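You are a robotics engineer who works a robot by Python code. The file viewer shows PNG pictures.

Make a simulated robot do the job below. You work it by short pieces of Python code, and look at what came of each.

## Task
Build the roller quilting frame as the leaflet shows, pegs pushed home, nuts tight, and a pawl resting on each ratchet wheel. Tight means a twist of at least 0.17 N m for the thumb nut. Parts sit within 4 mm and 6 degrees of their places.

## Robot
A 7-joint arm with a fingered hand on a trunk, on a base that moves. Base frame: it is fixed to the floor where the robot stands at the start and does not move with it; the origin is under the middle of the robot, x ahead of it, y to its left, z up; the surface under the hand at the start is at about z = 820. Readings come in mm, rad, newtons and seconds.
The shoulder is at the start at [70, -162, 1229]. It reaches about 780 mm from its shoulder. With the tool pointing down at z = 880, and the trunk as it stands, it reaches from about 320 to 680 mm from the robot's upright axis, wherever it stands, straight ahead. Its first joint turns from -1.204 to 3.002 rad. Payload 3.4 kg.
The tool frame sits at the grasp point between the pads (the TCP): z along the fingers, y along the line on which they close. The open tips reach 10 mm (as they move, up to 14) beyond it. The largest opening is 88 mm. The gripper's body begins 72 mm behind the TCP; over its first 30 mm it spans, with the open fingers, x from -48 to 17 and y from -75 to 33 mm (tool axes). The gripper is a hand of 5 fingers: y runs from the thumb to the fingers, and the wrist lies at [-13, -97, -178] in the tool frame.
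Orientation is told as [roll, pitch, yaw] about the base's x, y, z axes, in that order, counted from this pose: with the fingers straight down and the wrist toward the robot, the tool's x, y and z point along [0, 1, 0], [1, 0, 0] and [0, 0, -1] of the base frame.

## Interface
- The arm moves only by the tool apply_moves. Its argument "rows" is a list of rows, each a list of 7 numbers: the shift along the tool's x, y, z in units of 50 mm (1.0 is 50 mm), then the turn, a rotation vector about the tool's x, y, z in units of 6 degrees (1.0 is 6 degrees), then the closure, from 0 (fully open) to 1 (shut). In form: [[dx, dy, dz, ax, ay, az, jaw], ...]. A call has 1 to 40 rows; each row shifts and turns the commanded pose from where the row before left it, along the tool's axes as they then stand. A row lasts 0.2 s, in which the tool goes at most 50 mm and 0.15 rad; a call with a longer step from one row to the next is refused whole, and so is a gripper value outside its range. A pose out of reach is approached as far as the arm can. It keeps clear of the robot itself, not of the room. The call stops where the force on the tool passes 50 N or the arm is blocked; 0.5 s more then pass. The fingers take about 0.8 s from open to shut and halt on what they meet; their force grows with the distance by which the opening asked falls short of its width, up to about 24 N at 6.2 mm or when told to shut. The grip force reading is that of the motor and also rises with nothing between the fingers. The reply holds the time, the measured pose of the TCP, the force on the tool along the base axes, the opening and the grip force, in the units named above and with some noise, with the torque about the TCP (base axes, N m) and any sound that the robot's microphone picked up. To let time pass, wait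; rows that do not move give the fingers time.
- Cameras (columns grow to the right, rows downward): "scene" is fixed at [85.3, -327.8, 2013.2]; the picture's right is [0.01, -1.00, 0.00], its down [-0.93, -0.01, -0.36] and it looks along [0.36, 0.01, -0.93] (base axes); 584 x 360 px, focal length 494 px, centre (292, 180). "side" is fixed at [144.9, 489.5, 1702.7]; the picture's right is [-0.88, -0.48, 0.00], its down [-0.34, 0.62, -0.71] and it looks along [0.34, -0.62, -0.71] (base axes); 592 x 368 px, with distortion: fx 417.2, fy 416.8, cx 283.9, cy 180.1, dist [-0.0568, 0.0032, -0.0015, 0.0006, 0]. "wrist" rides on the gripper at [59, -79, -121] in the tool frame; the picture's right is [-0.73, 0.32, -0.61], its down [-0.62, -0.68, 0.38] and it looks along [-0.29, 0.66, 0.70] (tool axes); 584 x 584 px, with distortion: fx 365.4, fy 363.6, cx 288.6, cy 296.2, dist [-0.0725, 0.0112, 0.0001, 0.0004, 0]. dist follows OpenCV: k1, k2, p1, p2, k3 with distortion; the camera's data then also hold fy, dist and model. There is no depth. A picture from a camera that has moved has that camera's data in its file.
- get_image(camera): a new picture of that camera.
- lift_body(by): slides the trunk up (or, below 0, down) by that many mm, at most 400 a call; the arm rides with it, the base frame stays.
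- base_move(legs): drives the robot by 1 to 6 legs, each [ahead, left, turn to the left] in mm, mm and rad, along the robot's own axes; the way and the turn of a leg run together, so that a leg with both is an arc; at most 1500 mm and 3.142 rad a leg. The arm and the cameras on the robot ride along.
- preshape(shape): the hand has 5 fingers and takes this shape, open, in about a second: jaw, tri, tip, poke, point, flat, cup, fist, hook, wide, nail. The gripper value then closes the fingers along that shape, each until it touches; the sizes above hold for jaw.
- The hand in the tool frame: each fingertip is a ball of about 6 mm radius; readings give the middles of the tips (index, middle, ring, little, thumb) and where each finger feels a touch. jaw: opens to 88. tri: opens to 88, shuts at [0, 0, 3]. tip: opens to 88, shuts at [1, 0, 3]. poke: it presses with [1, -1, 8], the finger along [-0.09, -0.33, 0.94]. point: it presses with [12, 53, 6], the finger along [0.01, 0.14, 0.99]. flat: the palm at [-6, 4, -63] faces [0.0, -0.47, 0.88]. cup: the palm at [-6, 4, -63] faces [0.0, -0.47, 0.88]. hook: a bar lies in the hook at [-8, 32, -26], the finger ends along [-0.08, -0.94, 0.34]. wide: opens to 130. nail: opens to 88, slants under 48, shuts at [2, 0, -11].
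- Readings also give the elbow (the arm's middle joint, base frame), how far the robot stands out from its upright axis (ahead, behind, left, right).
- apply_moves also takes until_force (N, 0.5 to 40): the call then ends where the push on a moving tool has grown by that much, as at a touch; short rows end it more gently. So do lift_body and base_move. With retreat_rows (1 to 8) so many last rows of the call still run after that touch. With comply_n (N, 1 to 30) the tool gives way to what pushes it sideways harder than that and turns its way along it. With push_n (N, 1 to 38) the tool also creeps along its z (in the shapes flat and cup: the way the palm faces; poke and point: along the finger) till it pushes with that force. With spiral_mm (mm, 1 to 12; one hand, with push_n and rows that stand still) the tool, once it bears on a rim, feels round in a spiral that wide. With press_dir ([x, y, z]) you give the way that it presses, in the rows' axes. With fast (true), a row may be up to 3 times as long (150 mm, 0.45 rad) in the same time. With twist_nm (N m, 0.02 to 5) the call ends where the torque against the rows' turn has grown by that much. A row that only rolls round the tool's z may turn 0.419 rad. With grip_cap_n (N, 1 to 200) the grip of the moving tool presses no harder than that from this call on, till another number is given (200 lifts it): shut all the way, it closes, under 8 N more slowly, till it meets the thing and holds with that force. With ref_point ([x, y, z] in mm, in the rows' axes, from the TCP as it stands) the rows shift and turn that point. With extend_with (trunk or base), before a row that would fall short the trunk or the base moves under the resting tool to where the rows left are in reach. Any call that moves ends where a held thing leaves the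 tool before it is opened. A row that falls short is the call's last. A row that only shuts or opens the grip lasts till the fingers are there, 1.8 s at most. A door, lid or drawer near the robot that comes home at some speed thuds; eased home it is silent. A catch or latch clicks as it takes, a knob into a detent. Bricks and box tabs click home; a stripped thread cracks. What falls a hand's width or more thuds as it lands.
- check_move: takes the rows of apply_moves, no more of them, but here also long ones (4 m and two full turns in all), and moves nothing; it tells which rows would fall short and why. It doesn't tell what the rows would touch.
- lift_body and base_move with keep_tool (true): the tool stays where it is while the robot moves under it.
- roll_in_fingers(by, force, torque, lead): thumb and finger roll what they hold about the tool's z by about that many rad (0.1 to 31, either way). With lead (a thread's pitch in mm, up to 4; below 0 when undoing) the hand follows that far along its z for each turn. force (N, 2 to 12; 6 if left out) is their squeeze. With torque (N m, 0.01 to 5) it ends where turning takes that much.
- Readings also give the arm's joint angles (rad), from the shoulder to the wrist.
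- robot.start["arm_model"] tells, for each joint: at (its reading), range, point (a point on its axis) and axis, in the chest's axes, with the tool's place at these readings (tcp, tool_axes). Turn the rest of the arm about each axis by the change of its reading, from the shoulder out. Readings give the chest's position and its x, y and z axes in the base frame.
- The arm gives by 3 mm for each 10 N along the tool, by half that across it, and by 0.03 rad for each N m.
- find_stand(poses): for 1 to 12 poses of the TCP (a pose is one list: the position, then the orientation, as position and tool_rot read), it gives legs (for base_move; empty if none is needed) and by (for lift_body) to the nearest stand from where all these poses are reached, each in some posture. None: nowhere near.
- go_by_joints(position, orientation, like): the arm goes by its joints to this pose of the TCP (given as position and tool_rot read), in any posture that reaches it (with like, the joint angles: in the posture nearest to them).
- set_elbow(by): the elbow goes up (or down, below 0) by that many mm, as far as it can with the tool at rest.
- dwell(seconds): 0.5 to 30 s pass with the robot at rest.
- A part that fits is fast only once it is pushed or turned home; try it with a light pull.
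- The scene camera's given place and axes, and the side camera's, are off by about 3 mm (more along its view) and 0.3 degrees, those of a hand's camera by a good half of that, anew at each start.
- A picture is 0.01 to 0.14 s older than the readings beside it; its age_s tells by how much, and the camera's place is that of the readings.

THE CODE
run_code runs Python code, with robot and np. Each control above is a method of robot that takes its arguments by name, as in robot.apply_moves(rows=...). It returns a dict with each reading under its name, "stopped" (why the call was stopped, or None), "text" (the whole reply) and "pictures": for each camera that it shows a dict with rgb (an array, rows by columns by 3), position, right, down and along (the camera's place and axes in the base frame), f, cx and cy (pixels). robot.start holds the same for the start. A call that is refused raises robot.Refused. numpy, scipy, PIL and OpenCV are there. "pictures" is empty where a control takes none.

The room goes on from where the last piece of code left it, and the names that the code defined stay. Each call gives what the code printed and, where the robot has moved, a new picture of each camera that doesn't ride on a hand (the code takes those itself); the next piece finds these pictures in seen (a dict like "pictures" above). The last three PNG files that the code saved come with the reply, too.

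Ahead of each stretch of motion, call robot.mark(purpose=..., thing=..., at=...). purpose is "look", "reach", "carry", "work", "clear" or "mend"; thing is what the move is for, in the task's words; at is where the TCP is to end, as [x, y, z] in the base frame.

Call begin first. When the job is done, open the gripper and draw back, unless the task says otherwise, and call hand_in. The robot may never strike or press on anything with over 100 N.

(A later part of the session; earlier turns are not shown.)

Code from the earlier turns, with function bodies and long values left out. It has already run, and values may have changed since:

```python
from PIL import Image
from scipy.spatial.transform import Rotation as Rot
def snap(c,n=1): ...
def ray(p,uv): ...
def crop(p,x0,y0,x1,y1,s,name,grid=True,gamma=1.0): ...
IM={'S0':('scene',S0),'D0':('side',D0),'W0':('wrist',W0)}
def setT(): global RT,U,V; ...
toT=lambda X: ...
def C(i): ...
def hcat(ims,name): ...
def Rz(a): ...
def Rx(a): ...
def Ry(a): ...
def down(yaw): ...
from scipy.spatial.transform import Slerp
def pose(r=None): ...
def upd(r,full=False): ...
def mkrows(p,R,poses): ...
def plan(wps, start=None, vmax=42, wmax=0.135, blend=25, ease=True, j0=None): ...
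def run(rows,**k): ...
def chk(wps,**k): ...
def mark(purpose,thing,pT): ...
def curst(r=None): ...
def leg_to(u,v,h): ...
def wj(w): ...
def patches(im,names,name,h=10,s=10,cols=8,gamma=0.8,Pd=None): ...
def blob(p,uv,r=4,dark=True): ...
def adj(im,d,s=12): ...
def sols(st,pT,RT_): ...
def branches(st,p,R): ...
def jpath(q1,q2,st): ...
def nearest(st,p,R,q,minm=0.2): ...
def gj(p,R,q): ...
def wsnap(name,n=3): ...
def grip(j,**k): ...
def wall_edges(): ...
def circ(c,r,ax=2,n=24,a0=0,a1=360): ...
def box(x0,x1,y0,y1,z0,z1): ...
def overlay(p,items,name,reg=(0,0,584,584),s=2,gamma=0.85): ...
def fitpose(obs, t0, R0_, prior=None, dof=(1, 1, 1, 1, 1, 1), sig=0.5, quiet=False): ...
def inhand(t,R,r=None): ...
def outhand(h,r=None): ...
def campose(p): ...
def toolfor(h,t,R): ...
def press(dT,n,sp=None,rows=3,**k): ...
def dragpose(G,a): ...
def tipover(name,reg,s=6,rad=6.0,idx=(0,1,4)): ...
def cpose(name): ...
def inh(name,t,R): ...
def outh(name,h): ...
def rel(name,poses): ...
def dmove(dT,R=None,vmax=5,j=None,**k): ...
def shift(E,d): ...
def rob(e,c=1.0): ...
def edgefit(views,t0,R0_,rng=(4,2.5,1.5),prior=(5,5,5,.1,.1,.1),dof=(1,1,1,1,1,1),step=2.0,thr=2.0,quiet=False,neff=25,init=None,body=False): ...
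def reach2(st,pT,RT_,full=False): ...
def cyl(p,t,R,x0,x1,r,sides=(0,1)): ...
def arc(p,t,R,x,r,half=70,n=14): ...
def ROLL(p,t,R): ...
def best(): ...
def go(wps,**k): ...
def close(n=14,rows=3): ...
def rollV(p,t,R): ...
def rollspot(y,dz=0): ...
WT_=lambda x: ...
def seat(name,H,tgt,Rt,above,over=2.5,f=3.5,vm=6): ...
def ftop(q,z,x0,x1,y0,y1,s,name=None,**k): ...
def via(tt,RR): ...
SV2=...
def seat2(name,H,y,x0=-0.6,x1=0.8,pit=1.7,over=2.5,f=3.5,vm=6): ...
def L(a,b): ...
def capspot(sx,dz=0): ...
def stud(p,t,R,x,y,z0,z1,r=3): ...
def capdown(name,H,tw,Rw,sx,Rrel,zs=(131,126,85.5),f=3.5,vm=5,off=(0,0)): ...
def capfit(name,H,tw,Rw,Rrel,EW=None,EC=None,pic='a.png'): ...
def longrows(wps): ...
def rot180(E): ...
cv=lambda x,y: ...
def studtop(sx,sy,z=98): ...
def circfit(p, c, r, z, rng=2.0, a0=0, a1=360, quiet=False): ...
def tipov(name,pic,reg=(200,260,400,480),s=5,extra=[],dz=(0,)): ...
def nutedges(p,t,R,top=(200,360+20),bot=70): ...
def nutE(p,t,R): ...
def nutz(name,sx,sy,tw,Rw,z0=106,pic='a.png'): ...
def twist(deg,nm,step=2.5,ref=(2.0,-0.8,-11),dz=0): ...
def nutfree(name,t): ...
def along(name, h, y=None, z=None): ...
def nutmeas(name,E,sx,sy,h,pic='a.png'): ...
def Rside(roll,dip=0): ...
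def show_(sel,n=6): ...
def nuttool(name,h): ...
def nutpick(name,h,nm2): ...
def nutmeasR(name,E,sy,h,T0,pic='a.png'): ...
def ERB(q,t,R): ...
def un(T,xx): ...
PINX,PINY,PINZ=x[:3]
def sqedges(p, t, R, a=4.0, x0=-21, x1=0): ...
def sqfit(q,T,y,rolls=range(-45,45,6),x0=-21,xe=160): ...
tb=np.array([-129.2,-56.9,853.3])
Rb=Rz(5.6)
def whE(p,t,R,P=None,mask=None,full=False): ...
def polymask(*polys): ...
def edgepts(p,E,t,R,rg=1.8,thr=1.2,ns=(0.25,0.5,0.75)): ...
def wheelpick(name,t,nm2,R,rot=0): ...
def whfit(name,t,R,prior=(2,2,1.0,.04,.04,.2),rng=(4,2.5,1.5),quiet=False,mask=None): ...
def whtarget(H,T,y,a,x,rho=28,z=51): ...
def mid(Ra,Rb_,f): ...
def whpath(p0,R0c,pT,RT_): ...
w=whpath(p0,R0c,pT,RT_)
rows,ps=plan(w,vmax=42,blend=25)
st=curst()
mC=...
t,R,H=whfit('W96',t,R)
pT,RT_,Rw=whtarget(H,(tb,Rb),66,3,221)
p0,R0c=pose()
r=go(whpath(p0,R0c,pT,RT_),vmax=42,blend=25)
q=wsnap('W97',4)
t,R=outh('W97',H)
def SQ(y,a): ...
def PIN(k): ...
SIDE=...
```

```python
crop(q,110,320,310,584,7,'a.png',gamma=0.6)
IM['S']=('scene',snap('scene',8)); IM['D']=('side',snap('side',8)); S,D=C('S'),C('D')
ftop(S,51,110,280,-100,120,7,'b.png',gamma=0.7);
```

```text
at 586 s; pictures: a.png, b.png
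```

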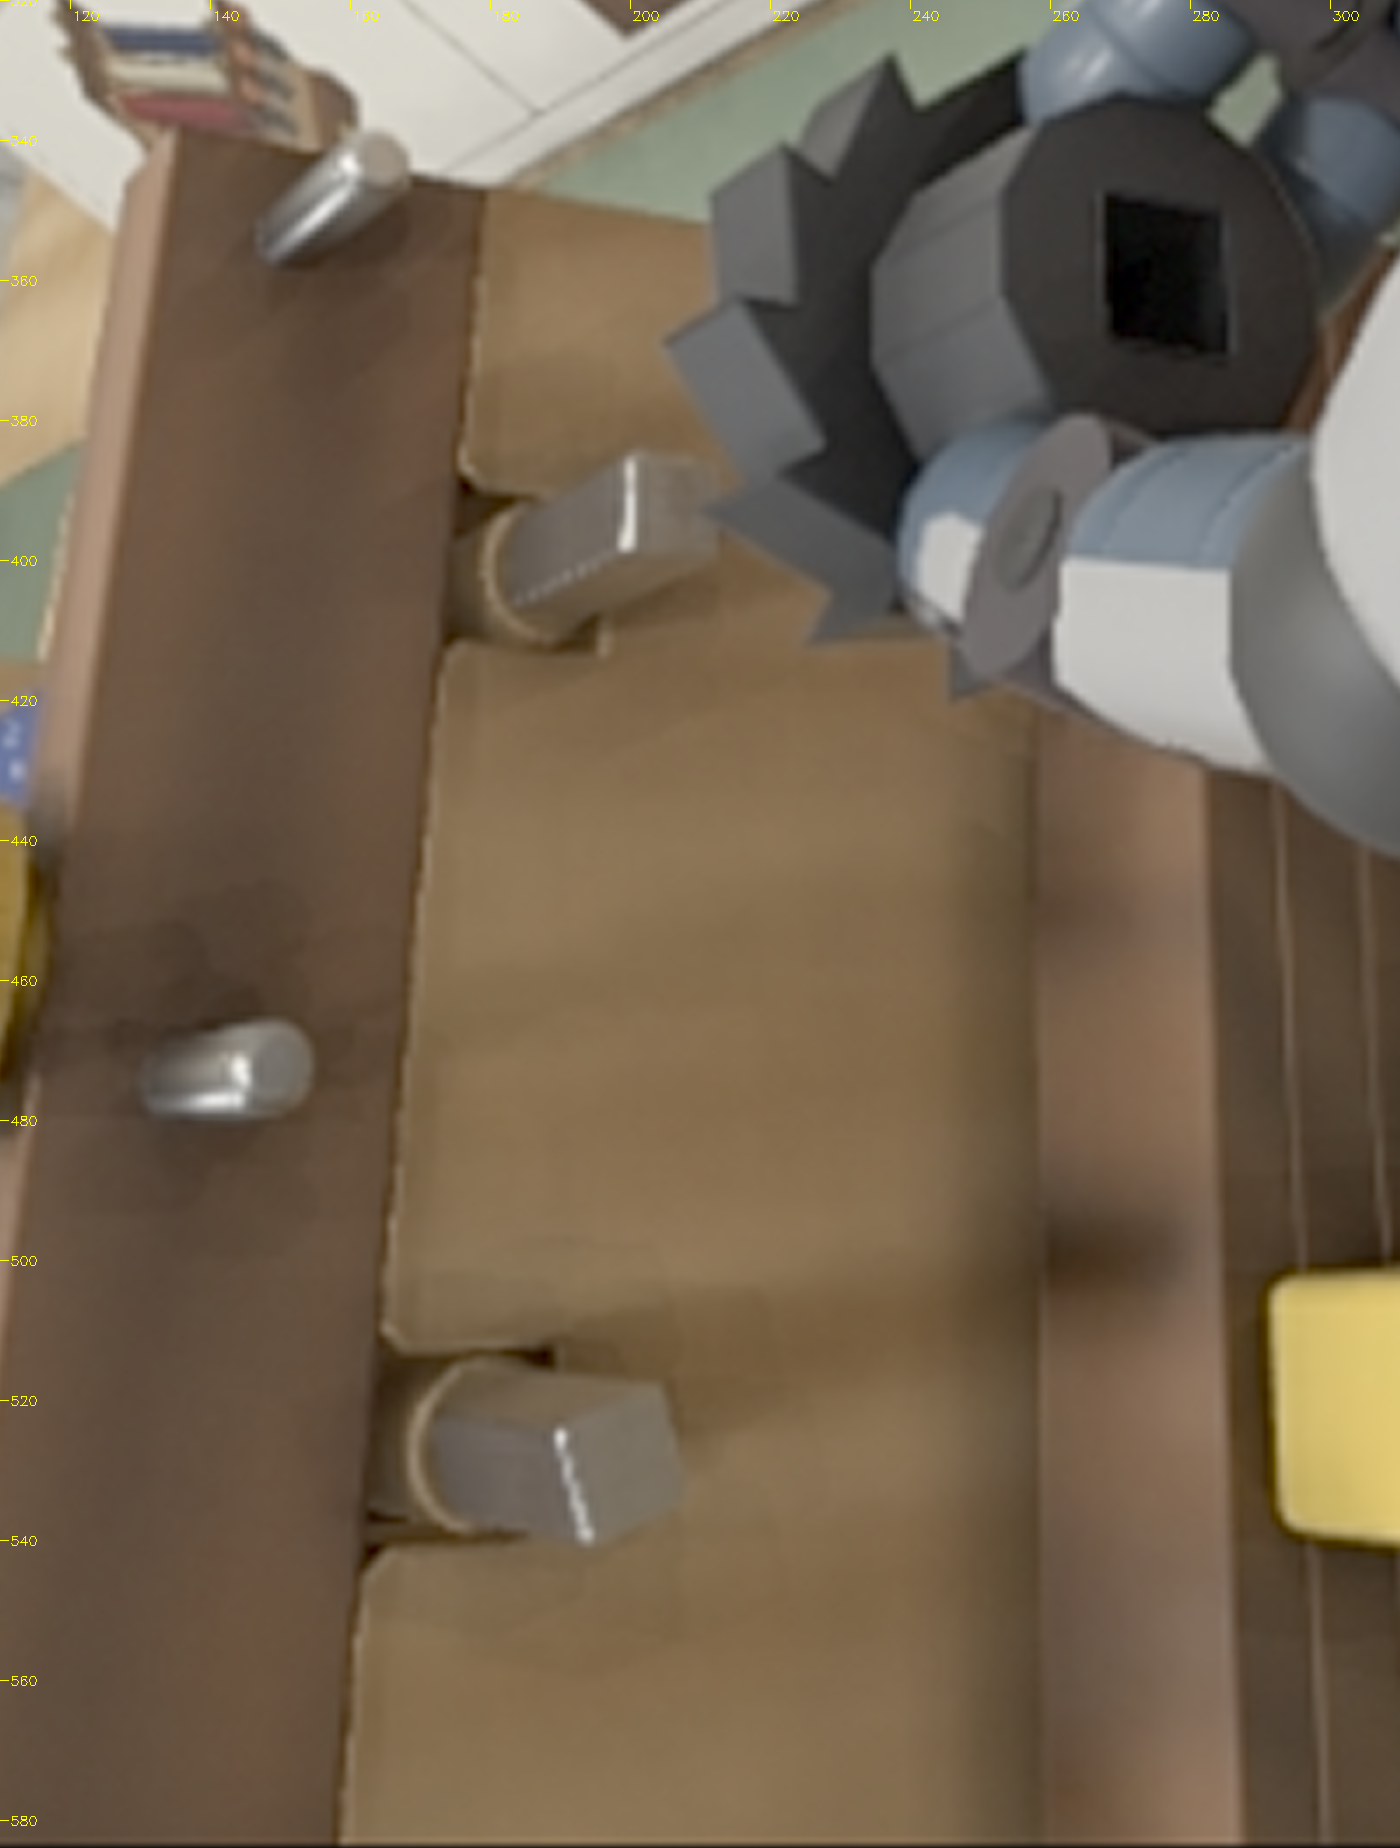

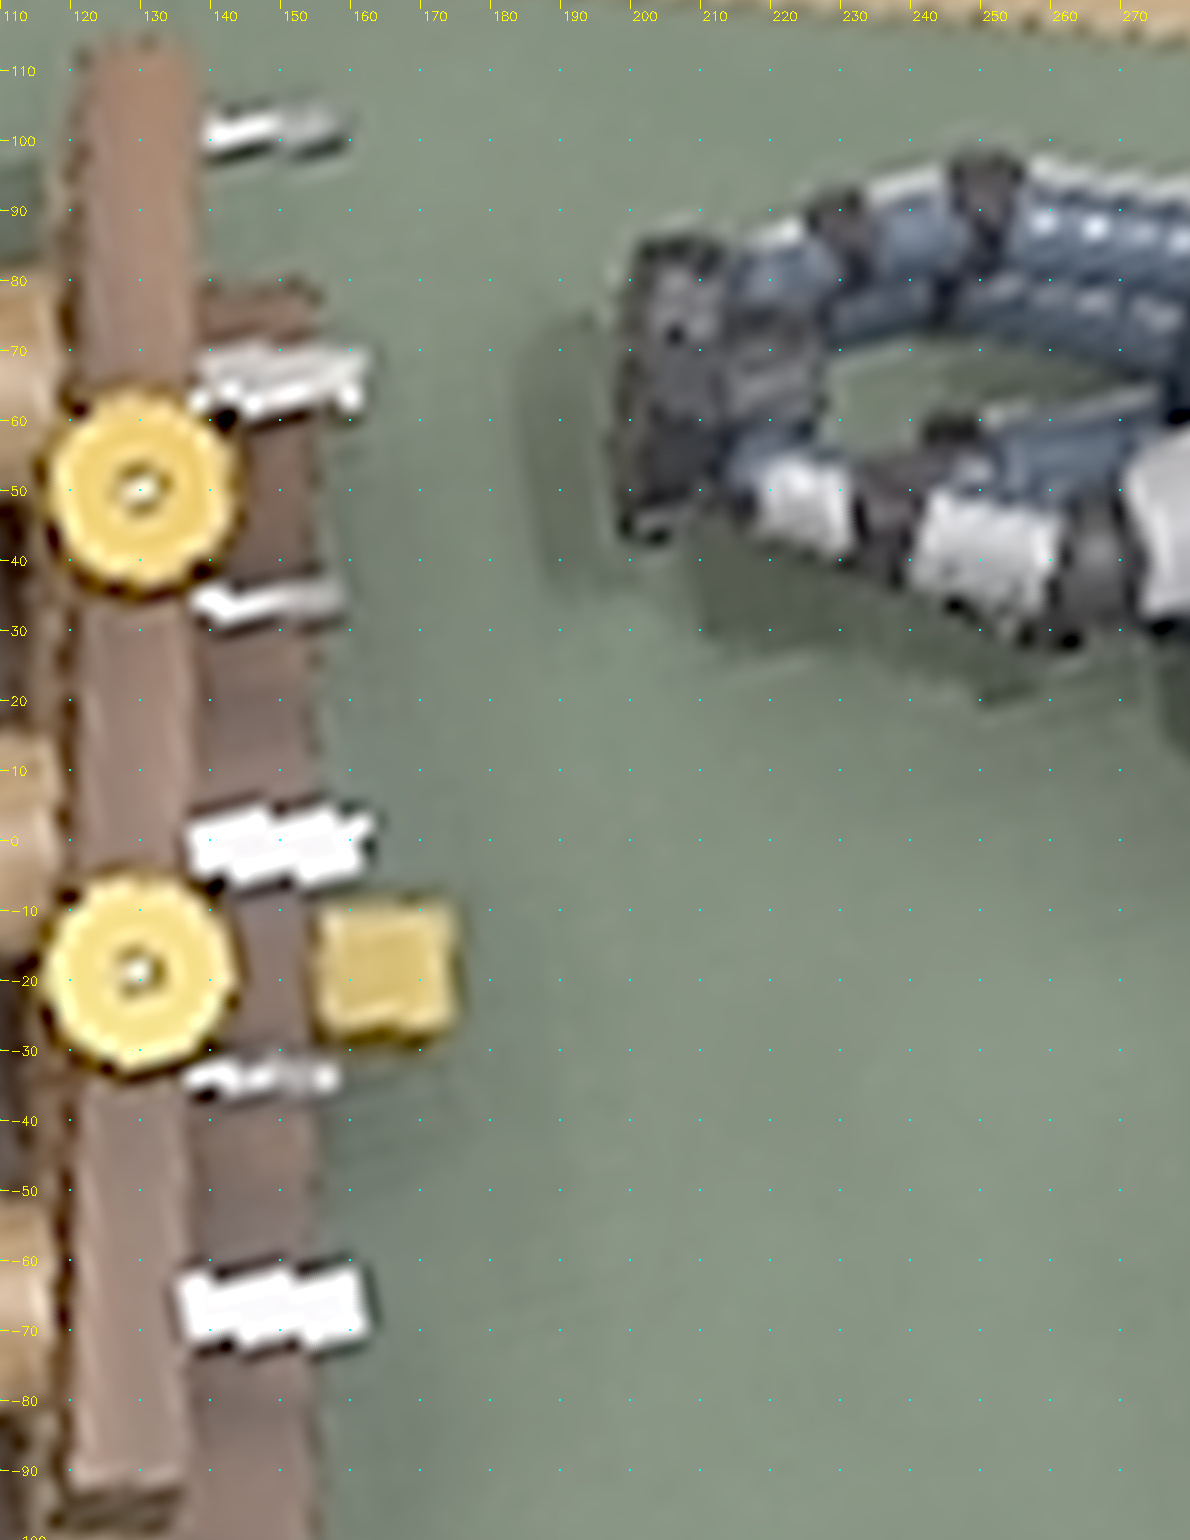

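```python
import inspect
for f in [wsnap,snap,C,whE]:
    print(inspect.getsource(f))
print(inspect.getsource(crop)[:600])
q=wsnap('W98',6)
im=crop(q,0,0,584,584,1.6,'a.png')
im=crop(q,110,300,330,560,4,'b.png')
print(pose()[0],cpose('W98')[0])
```

```text
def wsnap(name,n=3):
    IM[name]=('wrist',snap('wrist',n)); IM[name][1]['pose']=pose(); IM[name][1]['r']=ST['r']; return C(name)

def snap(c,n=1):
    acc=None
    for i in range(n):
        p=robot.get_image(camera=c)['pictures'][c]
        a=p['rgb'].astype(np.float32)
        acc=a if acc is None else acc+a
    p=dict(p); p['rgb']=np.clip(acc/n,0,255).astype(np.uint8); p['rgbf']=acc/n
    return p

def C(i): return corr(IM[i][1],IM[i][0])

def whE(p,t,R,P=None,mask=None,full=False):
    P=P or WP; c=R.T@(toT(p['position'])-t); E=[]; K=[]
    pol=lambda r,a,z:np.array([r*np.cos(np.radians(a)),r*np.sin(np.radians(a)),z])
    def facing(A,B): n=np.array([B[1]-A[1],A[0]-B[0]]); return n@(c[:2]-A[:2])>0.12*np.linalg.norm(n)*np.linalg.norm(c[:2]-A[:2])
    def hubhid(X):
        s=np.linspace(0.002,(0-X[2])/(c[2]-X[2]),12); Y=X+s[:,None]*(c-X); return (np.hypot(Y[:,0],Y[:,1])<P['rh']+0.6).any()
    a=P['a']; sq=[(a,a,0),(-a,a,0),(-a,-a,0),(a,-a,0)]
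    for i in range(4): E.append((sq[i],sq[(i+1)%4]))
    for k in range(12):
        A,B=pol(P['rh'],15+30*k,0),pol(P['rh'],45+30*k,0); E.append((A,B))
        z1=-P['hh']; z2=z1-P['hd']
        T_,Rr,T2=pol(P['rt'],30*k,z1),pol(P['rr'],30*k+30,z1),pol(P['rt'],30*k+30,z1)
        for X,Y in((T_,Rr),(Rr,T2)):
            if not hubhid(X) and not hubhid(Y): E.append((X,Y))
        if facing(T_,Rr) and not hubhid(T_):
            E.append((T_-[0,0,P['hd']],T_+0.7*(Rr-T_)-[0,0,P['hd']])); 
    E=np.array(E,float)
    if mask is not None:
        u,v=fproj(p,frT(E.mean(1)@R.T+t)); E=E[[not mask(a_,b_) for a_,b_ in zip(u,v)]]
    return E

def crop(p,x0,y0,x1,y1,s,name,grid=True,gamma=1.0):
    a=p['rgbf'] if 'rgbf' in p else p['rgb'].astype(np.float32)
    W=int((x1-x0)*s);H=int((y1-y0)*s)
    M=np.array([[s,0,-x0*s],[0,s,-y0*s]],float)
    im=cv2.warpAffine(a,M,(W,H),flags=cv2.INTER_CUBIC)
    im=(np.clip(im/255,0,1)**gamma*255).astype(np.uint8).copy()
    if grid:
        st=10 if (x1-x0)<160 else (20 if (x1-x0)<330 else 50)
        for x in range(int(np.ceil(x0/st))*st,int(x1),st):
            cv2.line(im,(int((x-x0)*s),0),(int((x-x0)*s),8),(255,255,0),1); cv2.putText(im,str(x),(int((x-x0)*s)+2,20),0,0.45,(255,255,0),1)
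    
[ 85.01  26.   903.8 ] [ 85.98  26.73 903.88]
at 586 s; pictures: a.png, b.png
```

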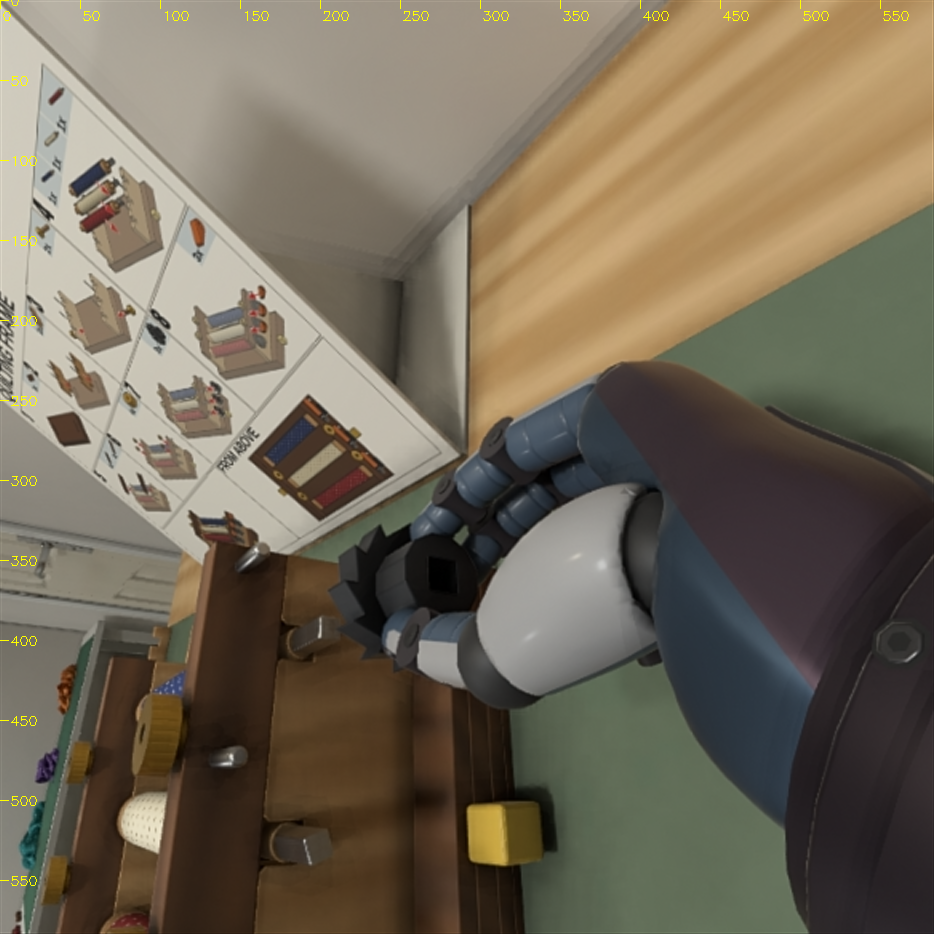

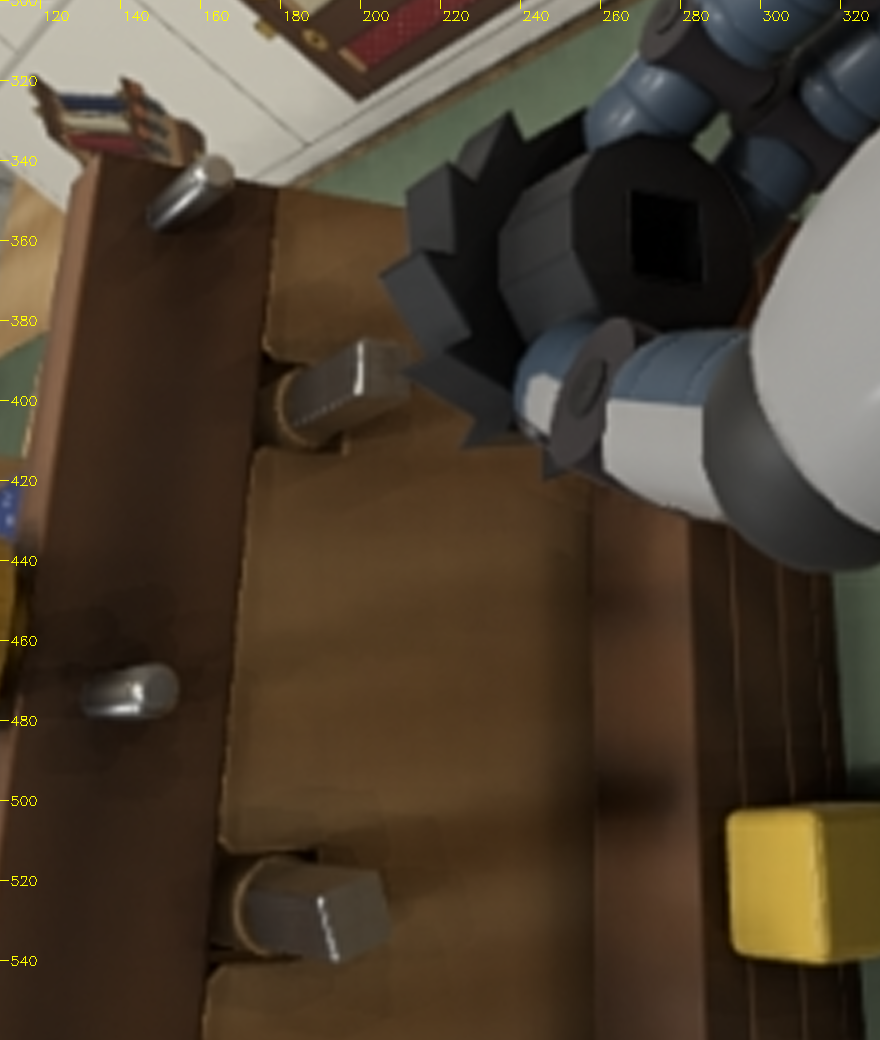

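```python
q=C('W98')
obs=[(q,(133,100,88),(135.5,338.8)),(q,(133,100,60),(179.5,347.3)),(q,(PINX,PINY+66,PINZ),(165,342.5)),(q,(PINX,PINY,PINZ),(150.5,471.7)),(q,(159.5,67,51),(205.7,392.1)),(q,(159.5,1,51),(199.3,529))]
T1=fitpose(obs,tb,Rb,prior=(8,8,4,.01,.01,.03))
print(Rot.from_matrix(T1[1]).as_euler('xyz',degrees=True))
CAPE=np.vstack([L((133,-100,60),(133,100,60)),L((133,100,60),(133,100,88)),L((133,-100,88),(133,100,88))])
items=[(CAPE,*T1),(PIN(0),*T1),(PIN(1),*T1),(SQ(67,3),*T1),(SQ(1,17),*T1)]
tw,Rw=outh('W98',H); tw,Rw,H2=whfit('W98',tw,Rw)
items.append((whE(q,tw,Rw,mask=mC),tw,Rw,(255,0,255)))
overlay(q,items,'a.png',(110,300,330,560),5,gamma=0.7);
```

```text
t [-131.29  -60.52  855.22] rot [-0.76  0.27  5.68] res [-0.1 -0.5  0.5  0.2 -0.6  0.7 -2.3  0.3  2.1 -0.1  0.3 -0.8]
[-0.74  0.31  5.68]
t [ 86.35  28.84 903.88] rpy [-89.51   1.   -84.43] n 235 / 241 med 0.18 sd [0.2  0.29 0.47 0.45 0.43 0.49]
in hand [ 0.94  1.86 -0.53] axis [ 0.03  0.01 -1.  ] ang 62.7
at 586 s; pictures: a.png
```

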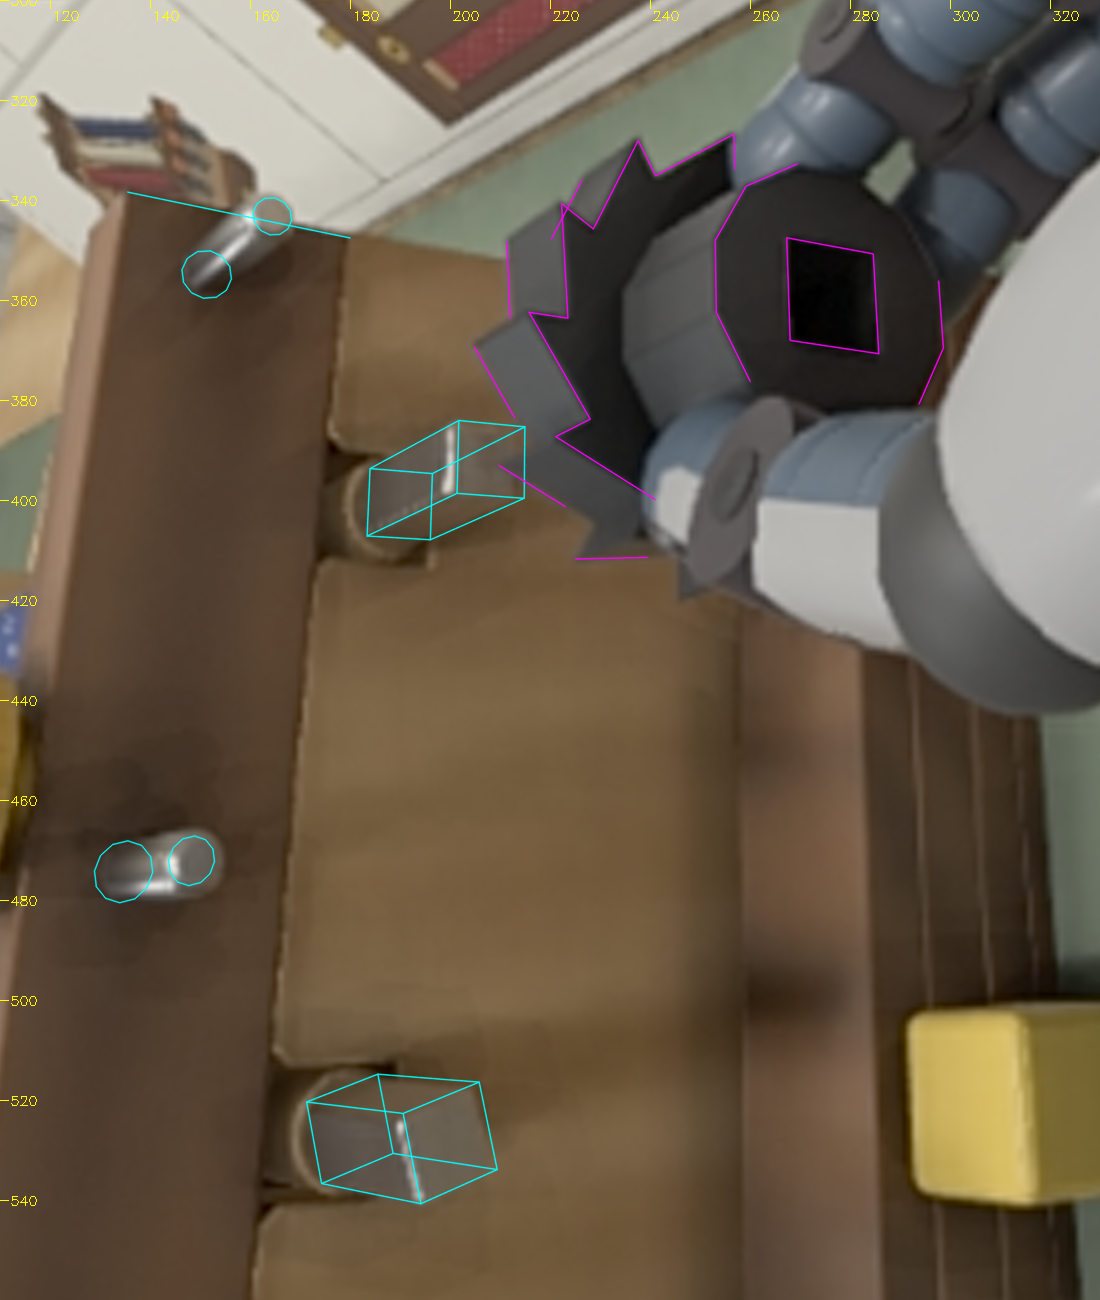

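```python
q=wsnap('W98',12)
a=crop(q,168,372,222,422,16,None,gamma=0.7); b=crop(q,160,502,214,552,16,None,gamma=0.7)
Image.fromarray(hcat([a,b])).save('a.png')
a=crop(q,125,325,179,375,16,None,gamma=0.7); b=crop(q,115,447,169,497,16,None,gamma=0.7)
Image.fromarray(hcat([a,b])).save('b.png')
print(T1[1].T@(toT(q['position'])-T1[0]))
```

```text
Traceback (most recent call last):
  File "code185", line 3, in <module>
    Image.fromarray(hcat([a,b])).save('a.png')
                    ~~~~^^^^^^^
TypeError: hcat() missing 1 required positional argument: 'name'
at 586 s; pictures: none, as the robot has not moved
```

```python
hcat([a,b],'a.png')
a=crop(q,125,325,179,375,16,None,gamma=0.7); b=crop(q,115,447,169,497,16,None,gamma=0.7)
hcat([a,b],'b.png')
print(T1[1].T@(toT(q['position'])-T1[0]))
```

```text
[345.89  15.23 136.51]
at 586 s; pictures: a.png, b.png
```

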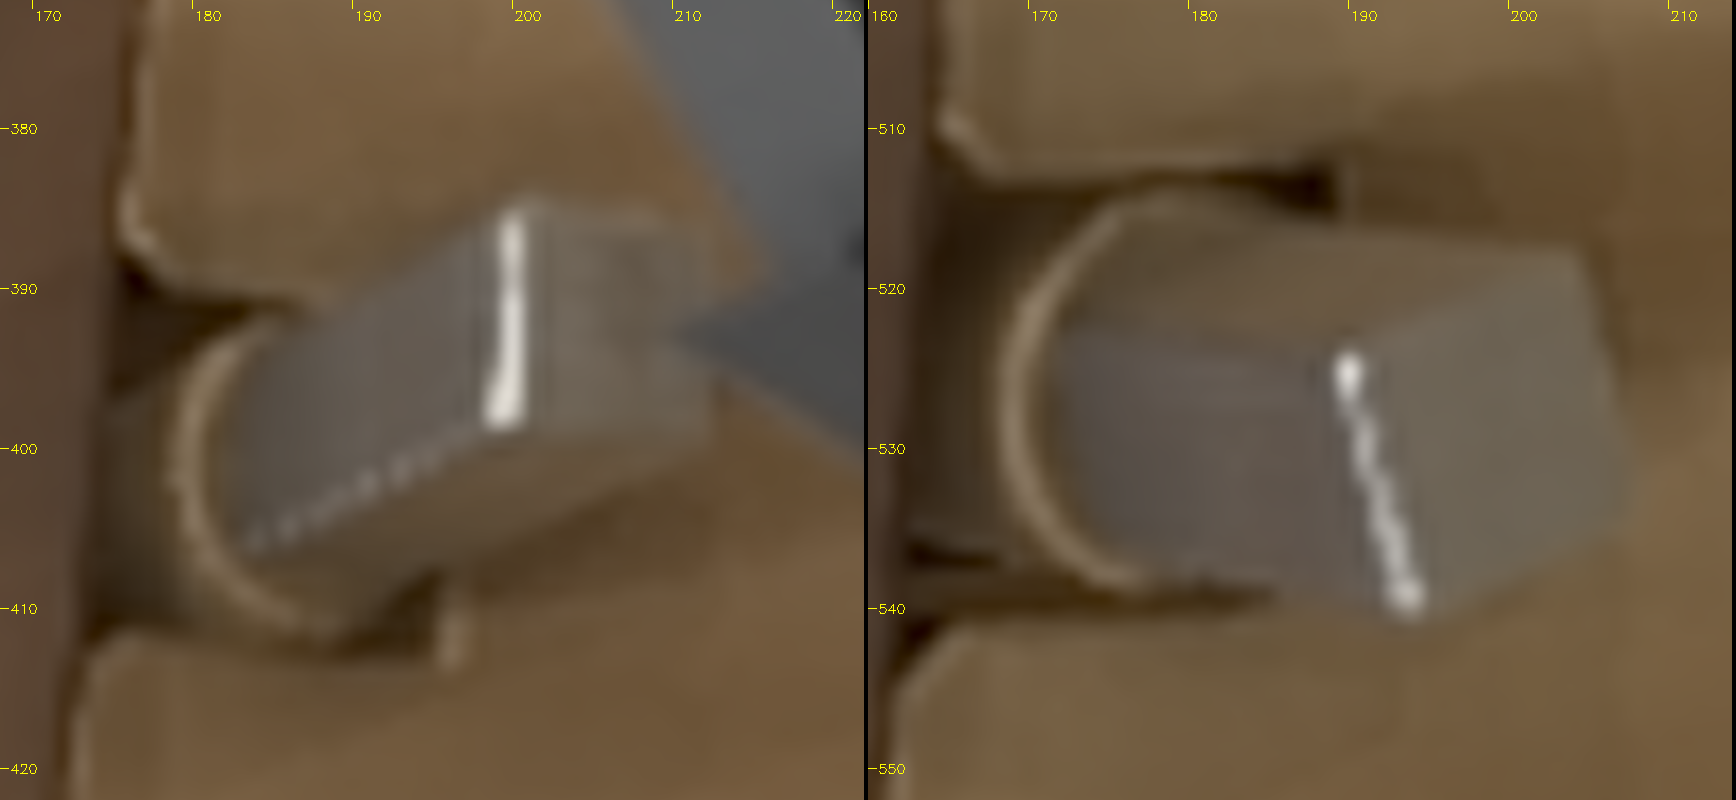

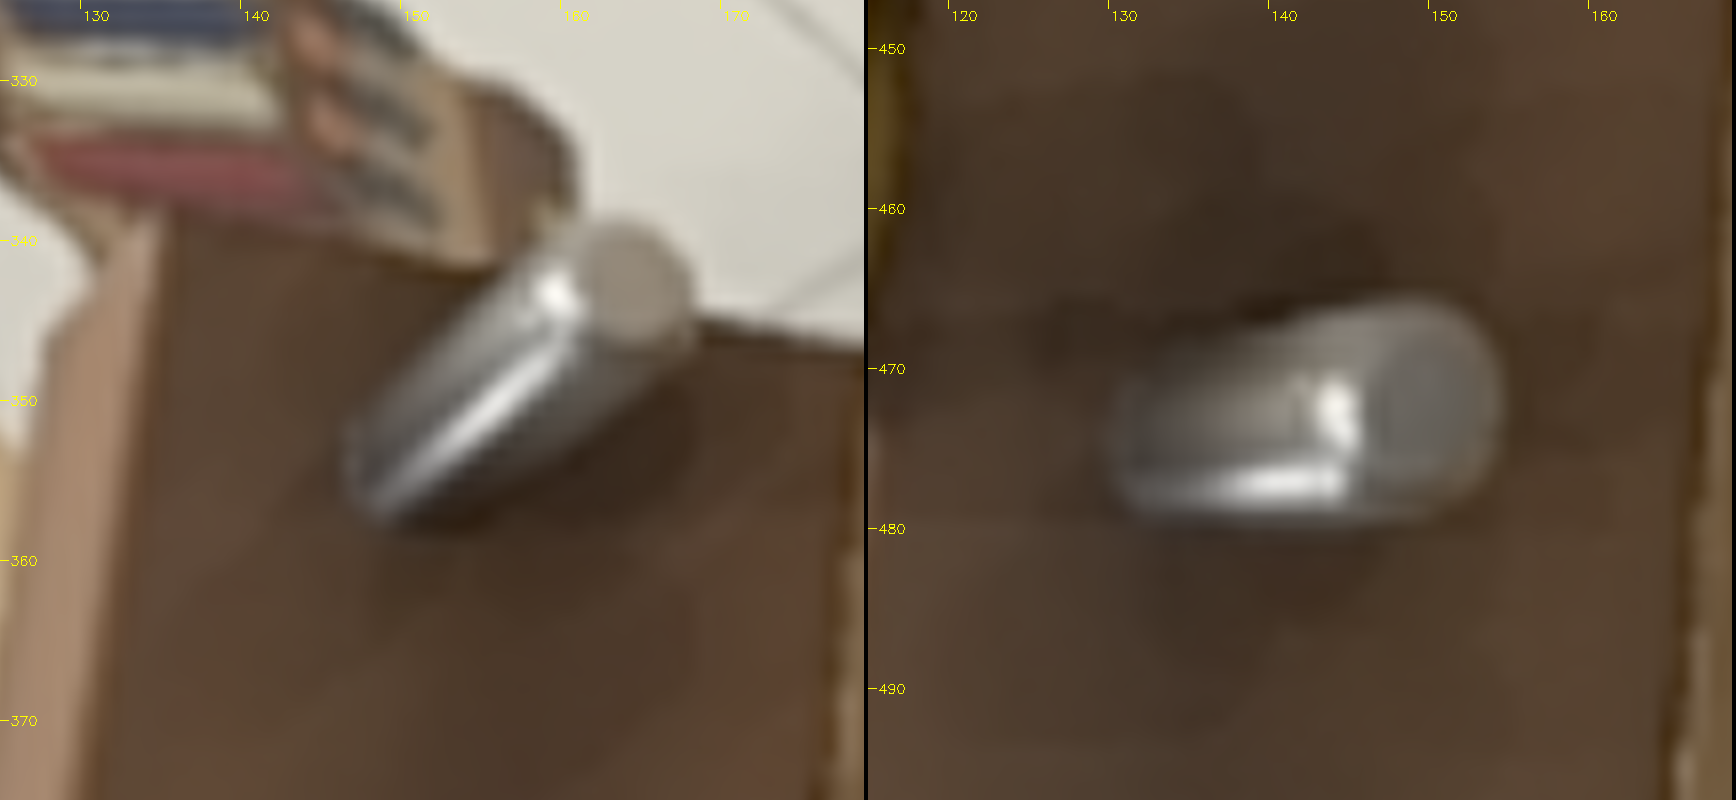

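```python
def onplane(q,T,uv,ax,val):
    c=T[1].T@(toT(q['position'])-T[0]); d=T[1].T@(RT.T@ray(q,uv)[0]); return c+d*(val-c[ax])/d[ax]
for nm,uv in [('bl notch front top',(176.1,411.9)),('bl notch front bot',(196.8,413.6)),('bl back top',(178.6,389.9)),('cr back top',(167.9,513.3)),('cr back bot',(189.8,512)),('cr front top',(165.8,541.4)),('cr front',(185,540.5)),('pin base',(151,354)),('pin base',(135,474.3)),('cap bot',(165,510)),('cap bot',(175,385)),('cap top',(135,339)),('cap top',(113,470)),('wall bot',(258,480)),('wall bot',(258,550)),('wall back',(210,351.5))]:
    print(nm,onplane(q,T1,uv,0,133))
print(onplane(q,T1,(258,480),2,20),onplane(q,T1,(283,480),2,20))
print([ (k,np.shape(v)) for k,v in SV2.items()] if isinstance(SV2,dict) else [(type(s[0]),np.array(s[1]).round(0).tolist()) for s in SV2])
print(SIDE)
```

```text
py.ndarray'>, [-133.0, 28.0, 60.0]), (<class 'numpy.ndarray'>, [-117.0, -75.0, 60.0]), (<class 'numpy.ndarray'>, [-117.0, -38.0, 60.0]), (<class 'numpy.ndarray'>, [-117.0, -9.0, 60.0]), (<class 'numpy.ndarray'>, [-117.0, 28.0, 60.0]), (<class 'numpy.ndarray'>, [-117.0, -100.0, 60.0])]
[[[ 117.   -100.     60.  ]
  [ 133.   -100.     60.  ]]

 [[ 117.   -100.     88.  ]
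  [ 133.   -100.     88.  ]]

 [[ 117.    100.     60.  ]
  [ 133.    100.     60.  ]]

 [[ 117.    100.     88.  ]
  [ 133.    100.     88.  ]]

 [[ 117.   -100.     60.  ]
  [ 117.    100.     60.  ]]

 [[ 117.   -100.     88.  ]
  [ 117.    100.     88.  ]]

 [[ 117.   -100.     60.  ]
  [ 117.   -100.     88.  ]]

 [[ 117.    100.     60.  ]
  [ 117.    100.     88.  ]]

 [[ 133.   -100.     60.  ]
  [ 133.    100.     60.  ]]

 [[ 133.   -100.     88.  ]
  [ 133.    100.     88.  ]]

 [[ 133.   -100.     60.  ]
  [ 133.   -100.     88.  ]]

 [[ 133.    100.     60.  ]
  [ 133.    100.     88.  ]]

 [[ 117.   -100.      0.  ]
  [ 133.   -100.      0.  ]]

 [[ 117.   -100.     60.  ]
  [ 133.   -100.     60.  ]]

 [[ 117.    100.      0.  ]
  [ 133.    100.      0.  ]]

 [[ 117.    100.     60.  ]
  [ 133.    100.     60.  ]]

 [[ 117.   -100.      0.  ]
  [ 117.    100.      0.  ]]

 [[ 117.   -100.     60.  ]
  [ 117.    100.     60.  ]]

 [[ 117.   -100.      0.  ]
  [ 117.   -100.     60.  ]]

 [[ 117.    100.      0.  ]
  [ 117.    100.     60.  ]]

 [[ 133.   -100.      0.  ]
  [ 133.    100.      0.  ]]

 [[ 133.   -100.     60.  ]
  [ 133.    100.     60.  ]]

 [[ 133.   -100.      0.  ]
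  [ 133.   -100.     60.  ]]

 [[ 133.    100.      0.  ]
  [ 133.    100.     60.  ]]

 [[ 160.   -100.      0.  ]
  [ 160.    100.      0.  ]]

 [[ 135.    -69.     46.2 ]
  [ 160.    -69.     46.2 ]]

 [[ 135.    -70.8    54.  ]
  [ 160.    -70.8    54.  ]]

 [[ 135.    -61.2    48.  ]
  [ 160.    -61.2    48.  ]]

 [[ 135.    -63.     55.8 ]
  [ 160.    -63.     55.8 ]]

 [[ 135.    -69.     46.2 ]
  [ 135.    -61.2    48.  ]]

 [[ 135.    -70.8    54.  ]
  [ 135.    -63.     55.8 ]]

 [[ 135.    -69.     46.2 ]
  [ 135.    -70.8    54.  ]]

 [[ 135.    -61.2    48.  ]
  [ 135.    -63.     55.8 ]]

 [[ 160.    -69.     46.2 ]
  [ 160.    -61.2    48.  ]]

 [[ 160.    -70.8    54.  ]
  [ 160.    -63.     55.8 ]]

 [[ 160.    -69.     46.2 ]
  [ 160.    -70.8    54.  ]]

 [[ 160.    -61.2    48.  ]
  [ 160.    -63.     55.8 ]]

 [[ 135.     -2.66   46.01]
  [ 160.     -2.66   46.01]]

 [[ 135.     -4.99   53.66]
  [ 160.     -4.99   53.66]]

 [[ 135.      4.99   48.34]
  [ 160.      4.99   48.34]]

 [[ 135.      2.66   55.99]
  [ 160.      2.66   55.99]]

 [[ 135.     -2.66   46.01]
  [ 135.      4.99   48.34]]

 [[ 135.     -4.99   53.66]
  [ 135.      2.66   55.99]]

 [[ 135.     -2.66   46.01]
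  [ 135.     -4.99   53.66]]

 [[ 135.      4.99   48.34]
  [ 135.      2.66   55.99]]

 [[ 160.     -2.66   46.01]
  [ 160.      4.99   48.34]]

 [[ 160.     -4.99   53.66]
  [ 160.      2.66   55.99]]

 [[ 160.     -2.66   46.01]
  [ 160.     -4.99   53.66]]

 [[ 160.      4.99   48.34]
  [ 160.      2.66   55.99]]

 [[ 135.     62.21   46.8 ]
  [ 160.     62.21   46.8 ]]

 [[ 135.     61.8    54.79]
  [ 160.     61.8    54.79]]

 [[ 135.     70.2    47.21]
  [ 160.     70.2    47.21]]

 [[ 135.     69.79   55.2 ]
  [ 160.     69.79   55.2 ]]

 [[ 135.     62.21   46.8 ]
  [ 135.     70.2    47.21]]

 [[ 135.     61.8    54.79]
  [ 135.     69.79   55.2 ]]

 [[ 135.     62.21   46.8 ]
  [ 135.     61.8    54.79]]

 [[ 135.     70.2    47.21]
  [ 135.     69.79   55.2 ]]

 [[ 160.     62.21   46.8 ]
  [ 160.     70.2    47.21]]

 [[ 160.     61.8    54.79]
  [ 160.     69.79   55.2 ]]

 [[ 160.     62.21   46.8 ]
  [ 160.     61.8    54.79]]

 [[ 160.     70.2    47.21]
  [ 160.     69.79   55.2 ]]

 [[ 155.37  -38.05   77.22]
  [ 155.37  -38.34   78.32]]

 [[ 155.37  -38.34   78.32]
  [ 155.37  -39.15   79.12]]

 [[ 155.37  -39.15   79.12]
  [ 155.37  -40.25   79.42]]

 [[ 155.37  -40.25   79.42]
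  [ 155.37  -41.35   79.12]]

 [[ 155.37  -41.35   79.12]
  [ 155.37  -42.15   78.32]]

 [[ 155.37  -42.15   78.32]
  [ 155.37  -42.45   77.22]]

 [[ 155.37  -42.45   77.22]
  [ 155.37  -42.15   76.12]]

 [[ 155.37  -42.15   76.12]
  [ 155.37  -41.35   75.31]]

 [[ 155.37  -41.35   75.31]
  [ 155.37  -40.25   75.02]]

 [[ 155.37  -40.25   75.02]
  [ 155.37  -39.15   75.31]]

 [[ 155.37  -39.15   75.31]
  [ 155.37  -38.34   76.12]]

 [[ 155.37  -38.34   76.12]
  [ 155.37  -38.05   77.22]]

 [[ 133.    -37.25   77.22]
  [ 133.    -37.65   78.72]]

 [[ 133.    -37.65   78.72]
  [ 133.    -38.75   79.81]]

 [[ 133.    -38.75   79.81]
  [ 133.    -40.25   80.22]]

 [[ 133.    -40.25   80.22]
  [ 133.    -41.75   79.81]]

 [[ 133.    -41.75   79.81]
  [ 133.    -42.84   78.72]]

 [[ 133.    -42.84   78.72]
  [ 133.    -43.25   77.22]]

 [[ 133.    -43.25   77.22]
  [ 133.    -42.84   75.72]]

 [[ 133.    -42.84   75.72]
  [ 133.    -41.75   74.62]]

 [[ 133.    -41.75   74.62]
  [ 133.    -40.25   74.22]]

 [[ 133.    -40.25   74.22]
  [ 133.    -38.75   74.62]]

 [[ 133.    -38.75   74.62]
  [ 133.    -37.65   75.72]]

 [[ 133.    -37.65   75.72]
  [ 133.    -37.25   77.22]]

 [[ 155.37   27.95   77.22]
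  [ 155.37   27.66   78.32]]

 [[ 155.37   27.66   78.32]
  [ 155.37   26.85   79.12]]

 [[ 155.37   26.85   79.12]
  [ 155.37   25.75   79.42]]

 [[ 155.37   25.75   79.42]
  [ 155.37   24.65   79.12]]

 [[ 155.37   24.65   79.12]
  [ 155.37   23.85   78.32]]

 [[ 155.37   23.85   78.32]
  [ 155.37   23.55   77.22]]

 [[ 155.37   23.55   77.22]
  [ 155.37   23.85   76.12]]

 [[ 155.37   23.85   76.12]
  [ 155.37   24.65   75.31]]

 [[ 155.37   24.65   75.31]
  [ 155.37   25.75   75.02]]

 [[ 155.37   25.75   75.02]
  [ 155.37   26.85   75.31]]

 [[ 155.37   26.85   75.31]
  [ 155.37   27.66   76.12]]

 [[ 155.37   27.66   76.12]
  [ 155.37   27.95   77.22]]

 [[ 133.     28.75   77.22]
  [ 133.     28.35   78.72]]

 [[ 133.     28.35   78.72]
  [ 133.     27.25   79.81]]

 [[ 133.     27.25   79.81]
  [ 133.     25.75   80.22]]

 [[ 133.     25.75   80.22]
  [ 133.     24.25   79.81]]

 [[ 133.     24.25   79.81]
  [ 133.     23.16   78.72]]

 [[ 133.     23.16   78.72]
  [ 133.     22.75   77.22]]

 [[ 133.     22.75   77.22]
  [ 133.     23.16   75.72]]

 [[ 133.     23.16   75.72]
  [ 133.     24.25   74.62]]

 [[ 133.     24.25   74.62]
  [ 133.     25.75   74.22]]

 [[ 133.     25.75   74.22]
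  [ 133.     27.25   74.62]]

 [[ 133.     27.25   74.62]
  [ 133.     28.35   75.72]]

 [[ 133.     28.35   75.72]
  [ 133.     28.75   77.22]]

 [[ 155.37   93.95   77.22]
  [ 155.37   93.66   78.32]]

 [[ 155.37   93.66   78.32]
  [ 155.37   92.85   79.12]]

 [[ 155.37   92.85   79.12]
  [ 155.37   91.75   79.42]]

 [[ 155.37   91.75   79.42]
  [ 155.37   90.65   79.12]]

 [[ 155.37   90.65   79.12]
  [ 155.37   89.85   78.32]]

 [[ 155.37   89.85   78.32]
  [ 155.37   89.55   77.22]]

 [[ 155.37   89.55   77.22]
  [ 155.37   89.85   76.12]]

 [[ 155.37   89.85   76.12]
  [ 155.37   90.65   75.31]]

 [[ 155.37   90.65   75.31]
  [ 155.37   91.75   75.02]]

 [[ 155.37   91.75   75.02]
  [ 155.37   92.85   75.31]]

 [[ 155.37   92.85   75.31]
  [ 155.37   93.66   76.12]]

 [[ 155.37   93.66   76.12]
  [ 155.37   93.95   77.22]]

 [[ 133.     94.75   77.22]
  [ 133.     94.35   78.72]]

 [[ 133.     94.35   78.72]
  [ 133.     93.25   79.81]]

 [[ 133.     93.25   79.81]
  [ 133.     91.75   80.22]]

 [[ 133.     91.75   80.22]
  [ 133.     90.25   79.81]]

 [[ 133.     90.25   79.81]
  [ 133.     89.16   78.72]]

 [[ 133.     89.16   78.72]
  [ 133.     88.75   77.22]]

 [[ 133.     88.75   77.22]
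  [ 133.     89.16   75.72]]

 [[ 133.     89.16   75.72]
  [ 133.     90.25   74.62]]

 [[ 133.     90.25   74.62]
  [ 133.     91.75   74.22]]

 [[ 133.     91.75   74.22]
  [ 133.     93.25   74.62]]

 [[ 133.     93.25   74.62]
  [ 133.     94.35   75.72]]

 [[ 133.     94.35   75.72]
  [ 133.     94.75   77.22]]]
at 586 s; pictures: none, as the robot has not moved
```

```python
for nm,uv in [('bl notch front top',(176.1,411.9)),('bl notch front bot',(196.8,413.6)),('bl back top',(178.6,389.9)),('cr back top',(167.9,513.3)),('cr back bot',(189.8,512)),('cr front top',(165.8,541.4)),('cr front',(185,540.5)),('pin base',(151,354)),('pin base',(135,474.3)),('cap bot',(164,508)),('cap bot',(175.3,384)),('cap top',(135,339)),('cap top',(113,470)),('wall bot',(258,480)),('wall bot',(258,550)),('wall back',(210,351.5))]:
    print(nm,onplane(q,T1,uv,0,133))
print(onplane(q,T1,(283,480),2,0))
crop(q,60,320,350,584,5,'a.png',gamma=0.65);
```

```text
bl notch front top [133.    59.99  58.16]
bl notch front bot [133.    60.31  45.14]
bl back top [133.    73.11  58.  ]
cr back top [133.     6.94  57.38]
cr back bot [133.     7.16  45.13]
cr front top [133.    -6.09  57.19]
cr front [133.    -6.37  46.77]
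pin base [133.    92.2   77.45]
pin base [133.    25.72  77.04]
cap bot [133.     9.52  59.76]
cap bot [133.    76.38  60.43]
cap top [133.    99.53  88.14]
cap top [133.    27.47  88.37]
wall bot [133.    23.36   1.31]
wall bot [133.   -14.68   1.34]
wall back [133.   101.45  39.25]
[157.75  22.31   0.  ]
at 586 s; pictures: a.png
```

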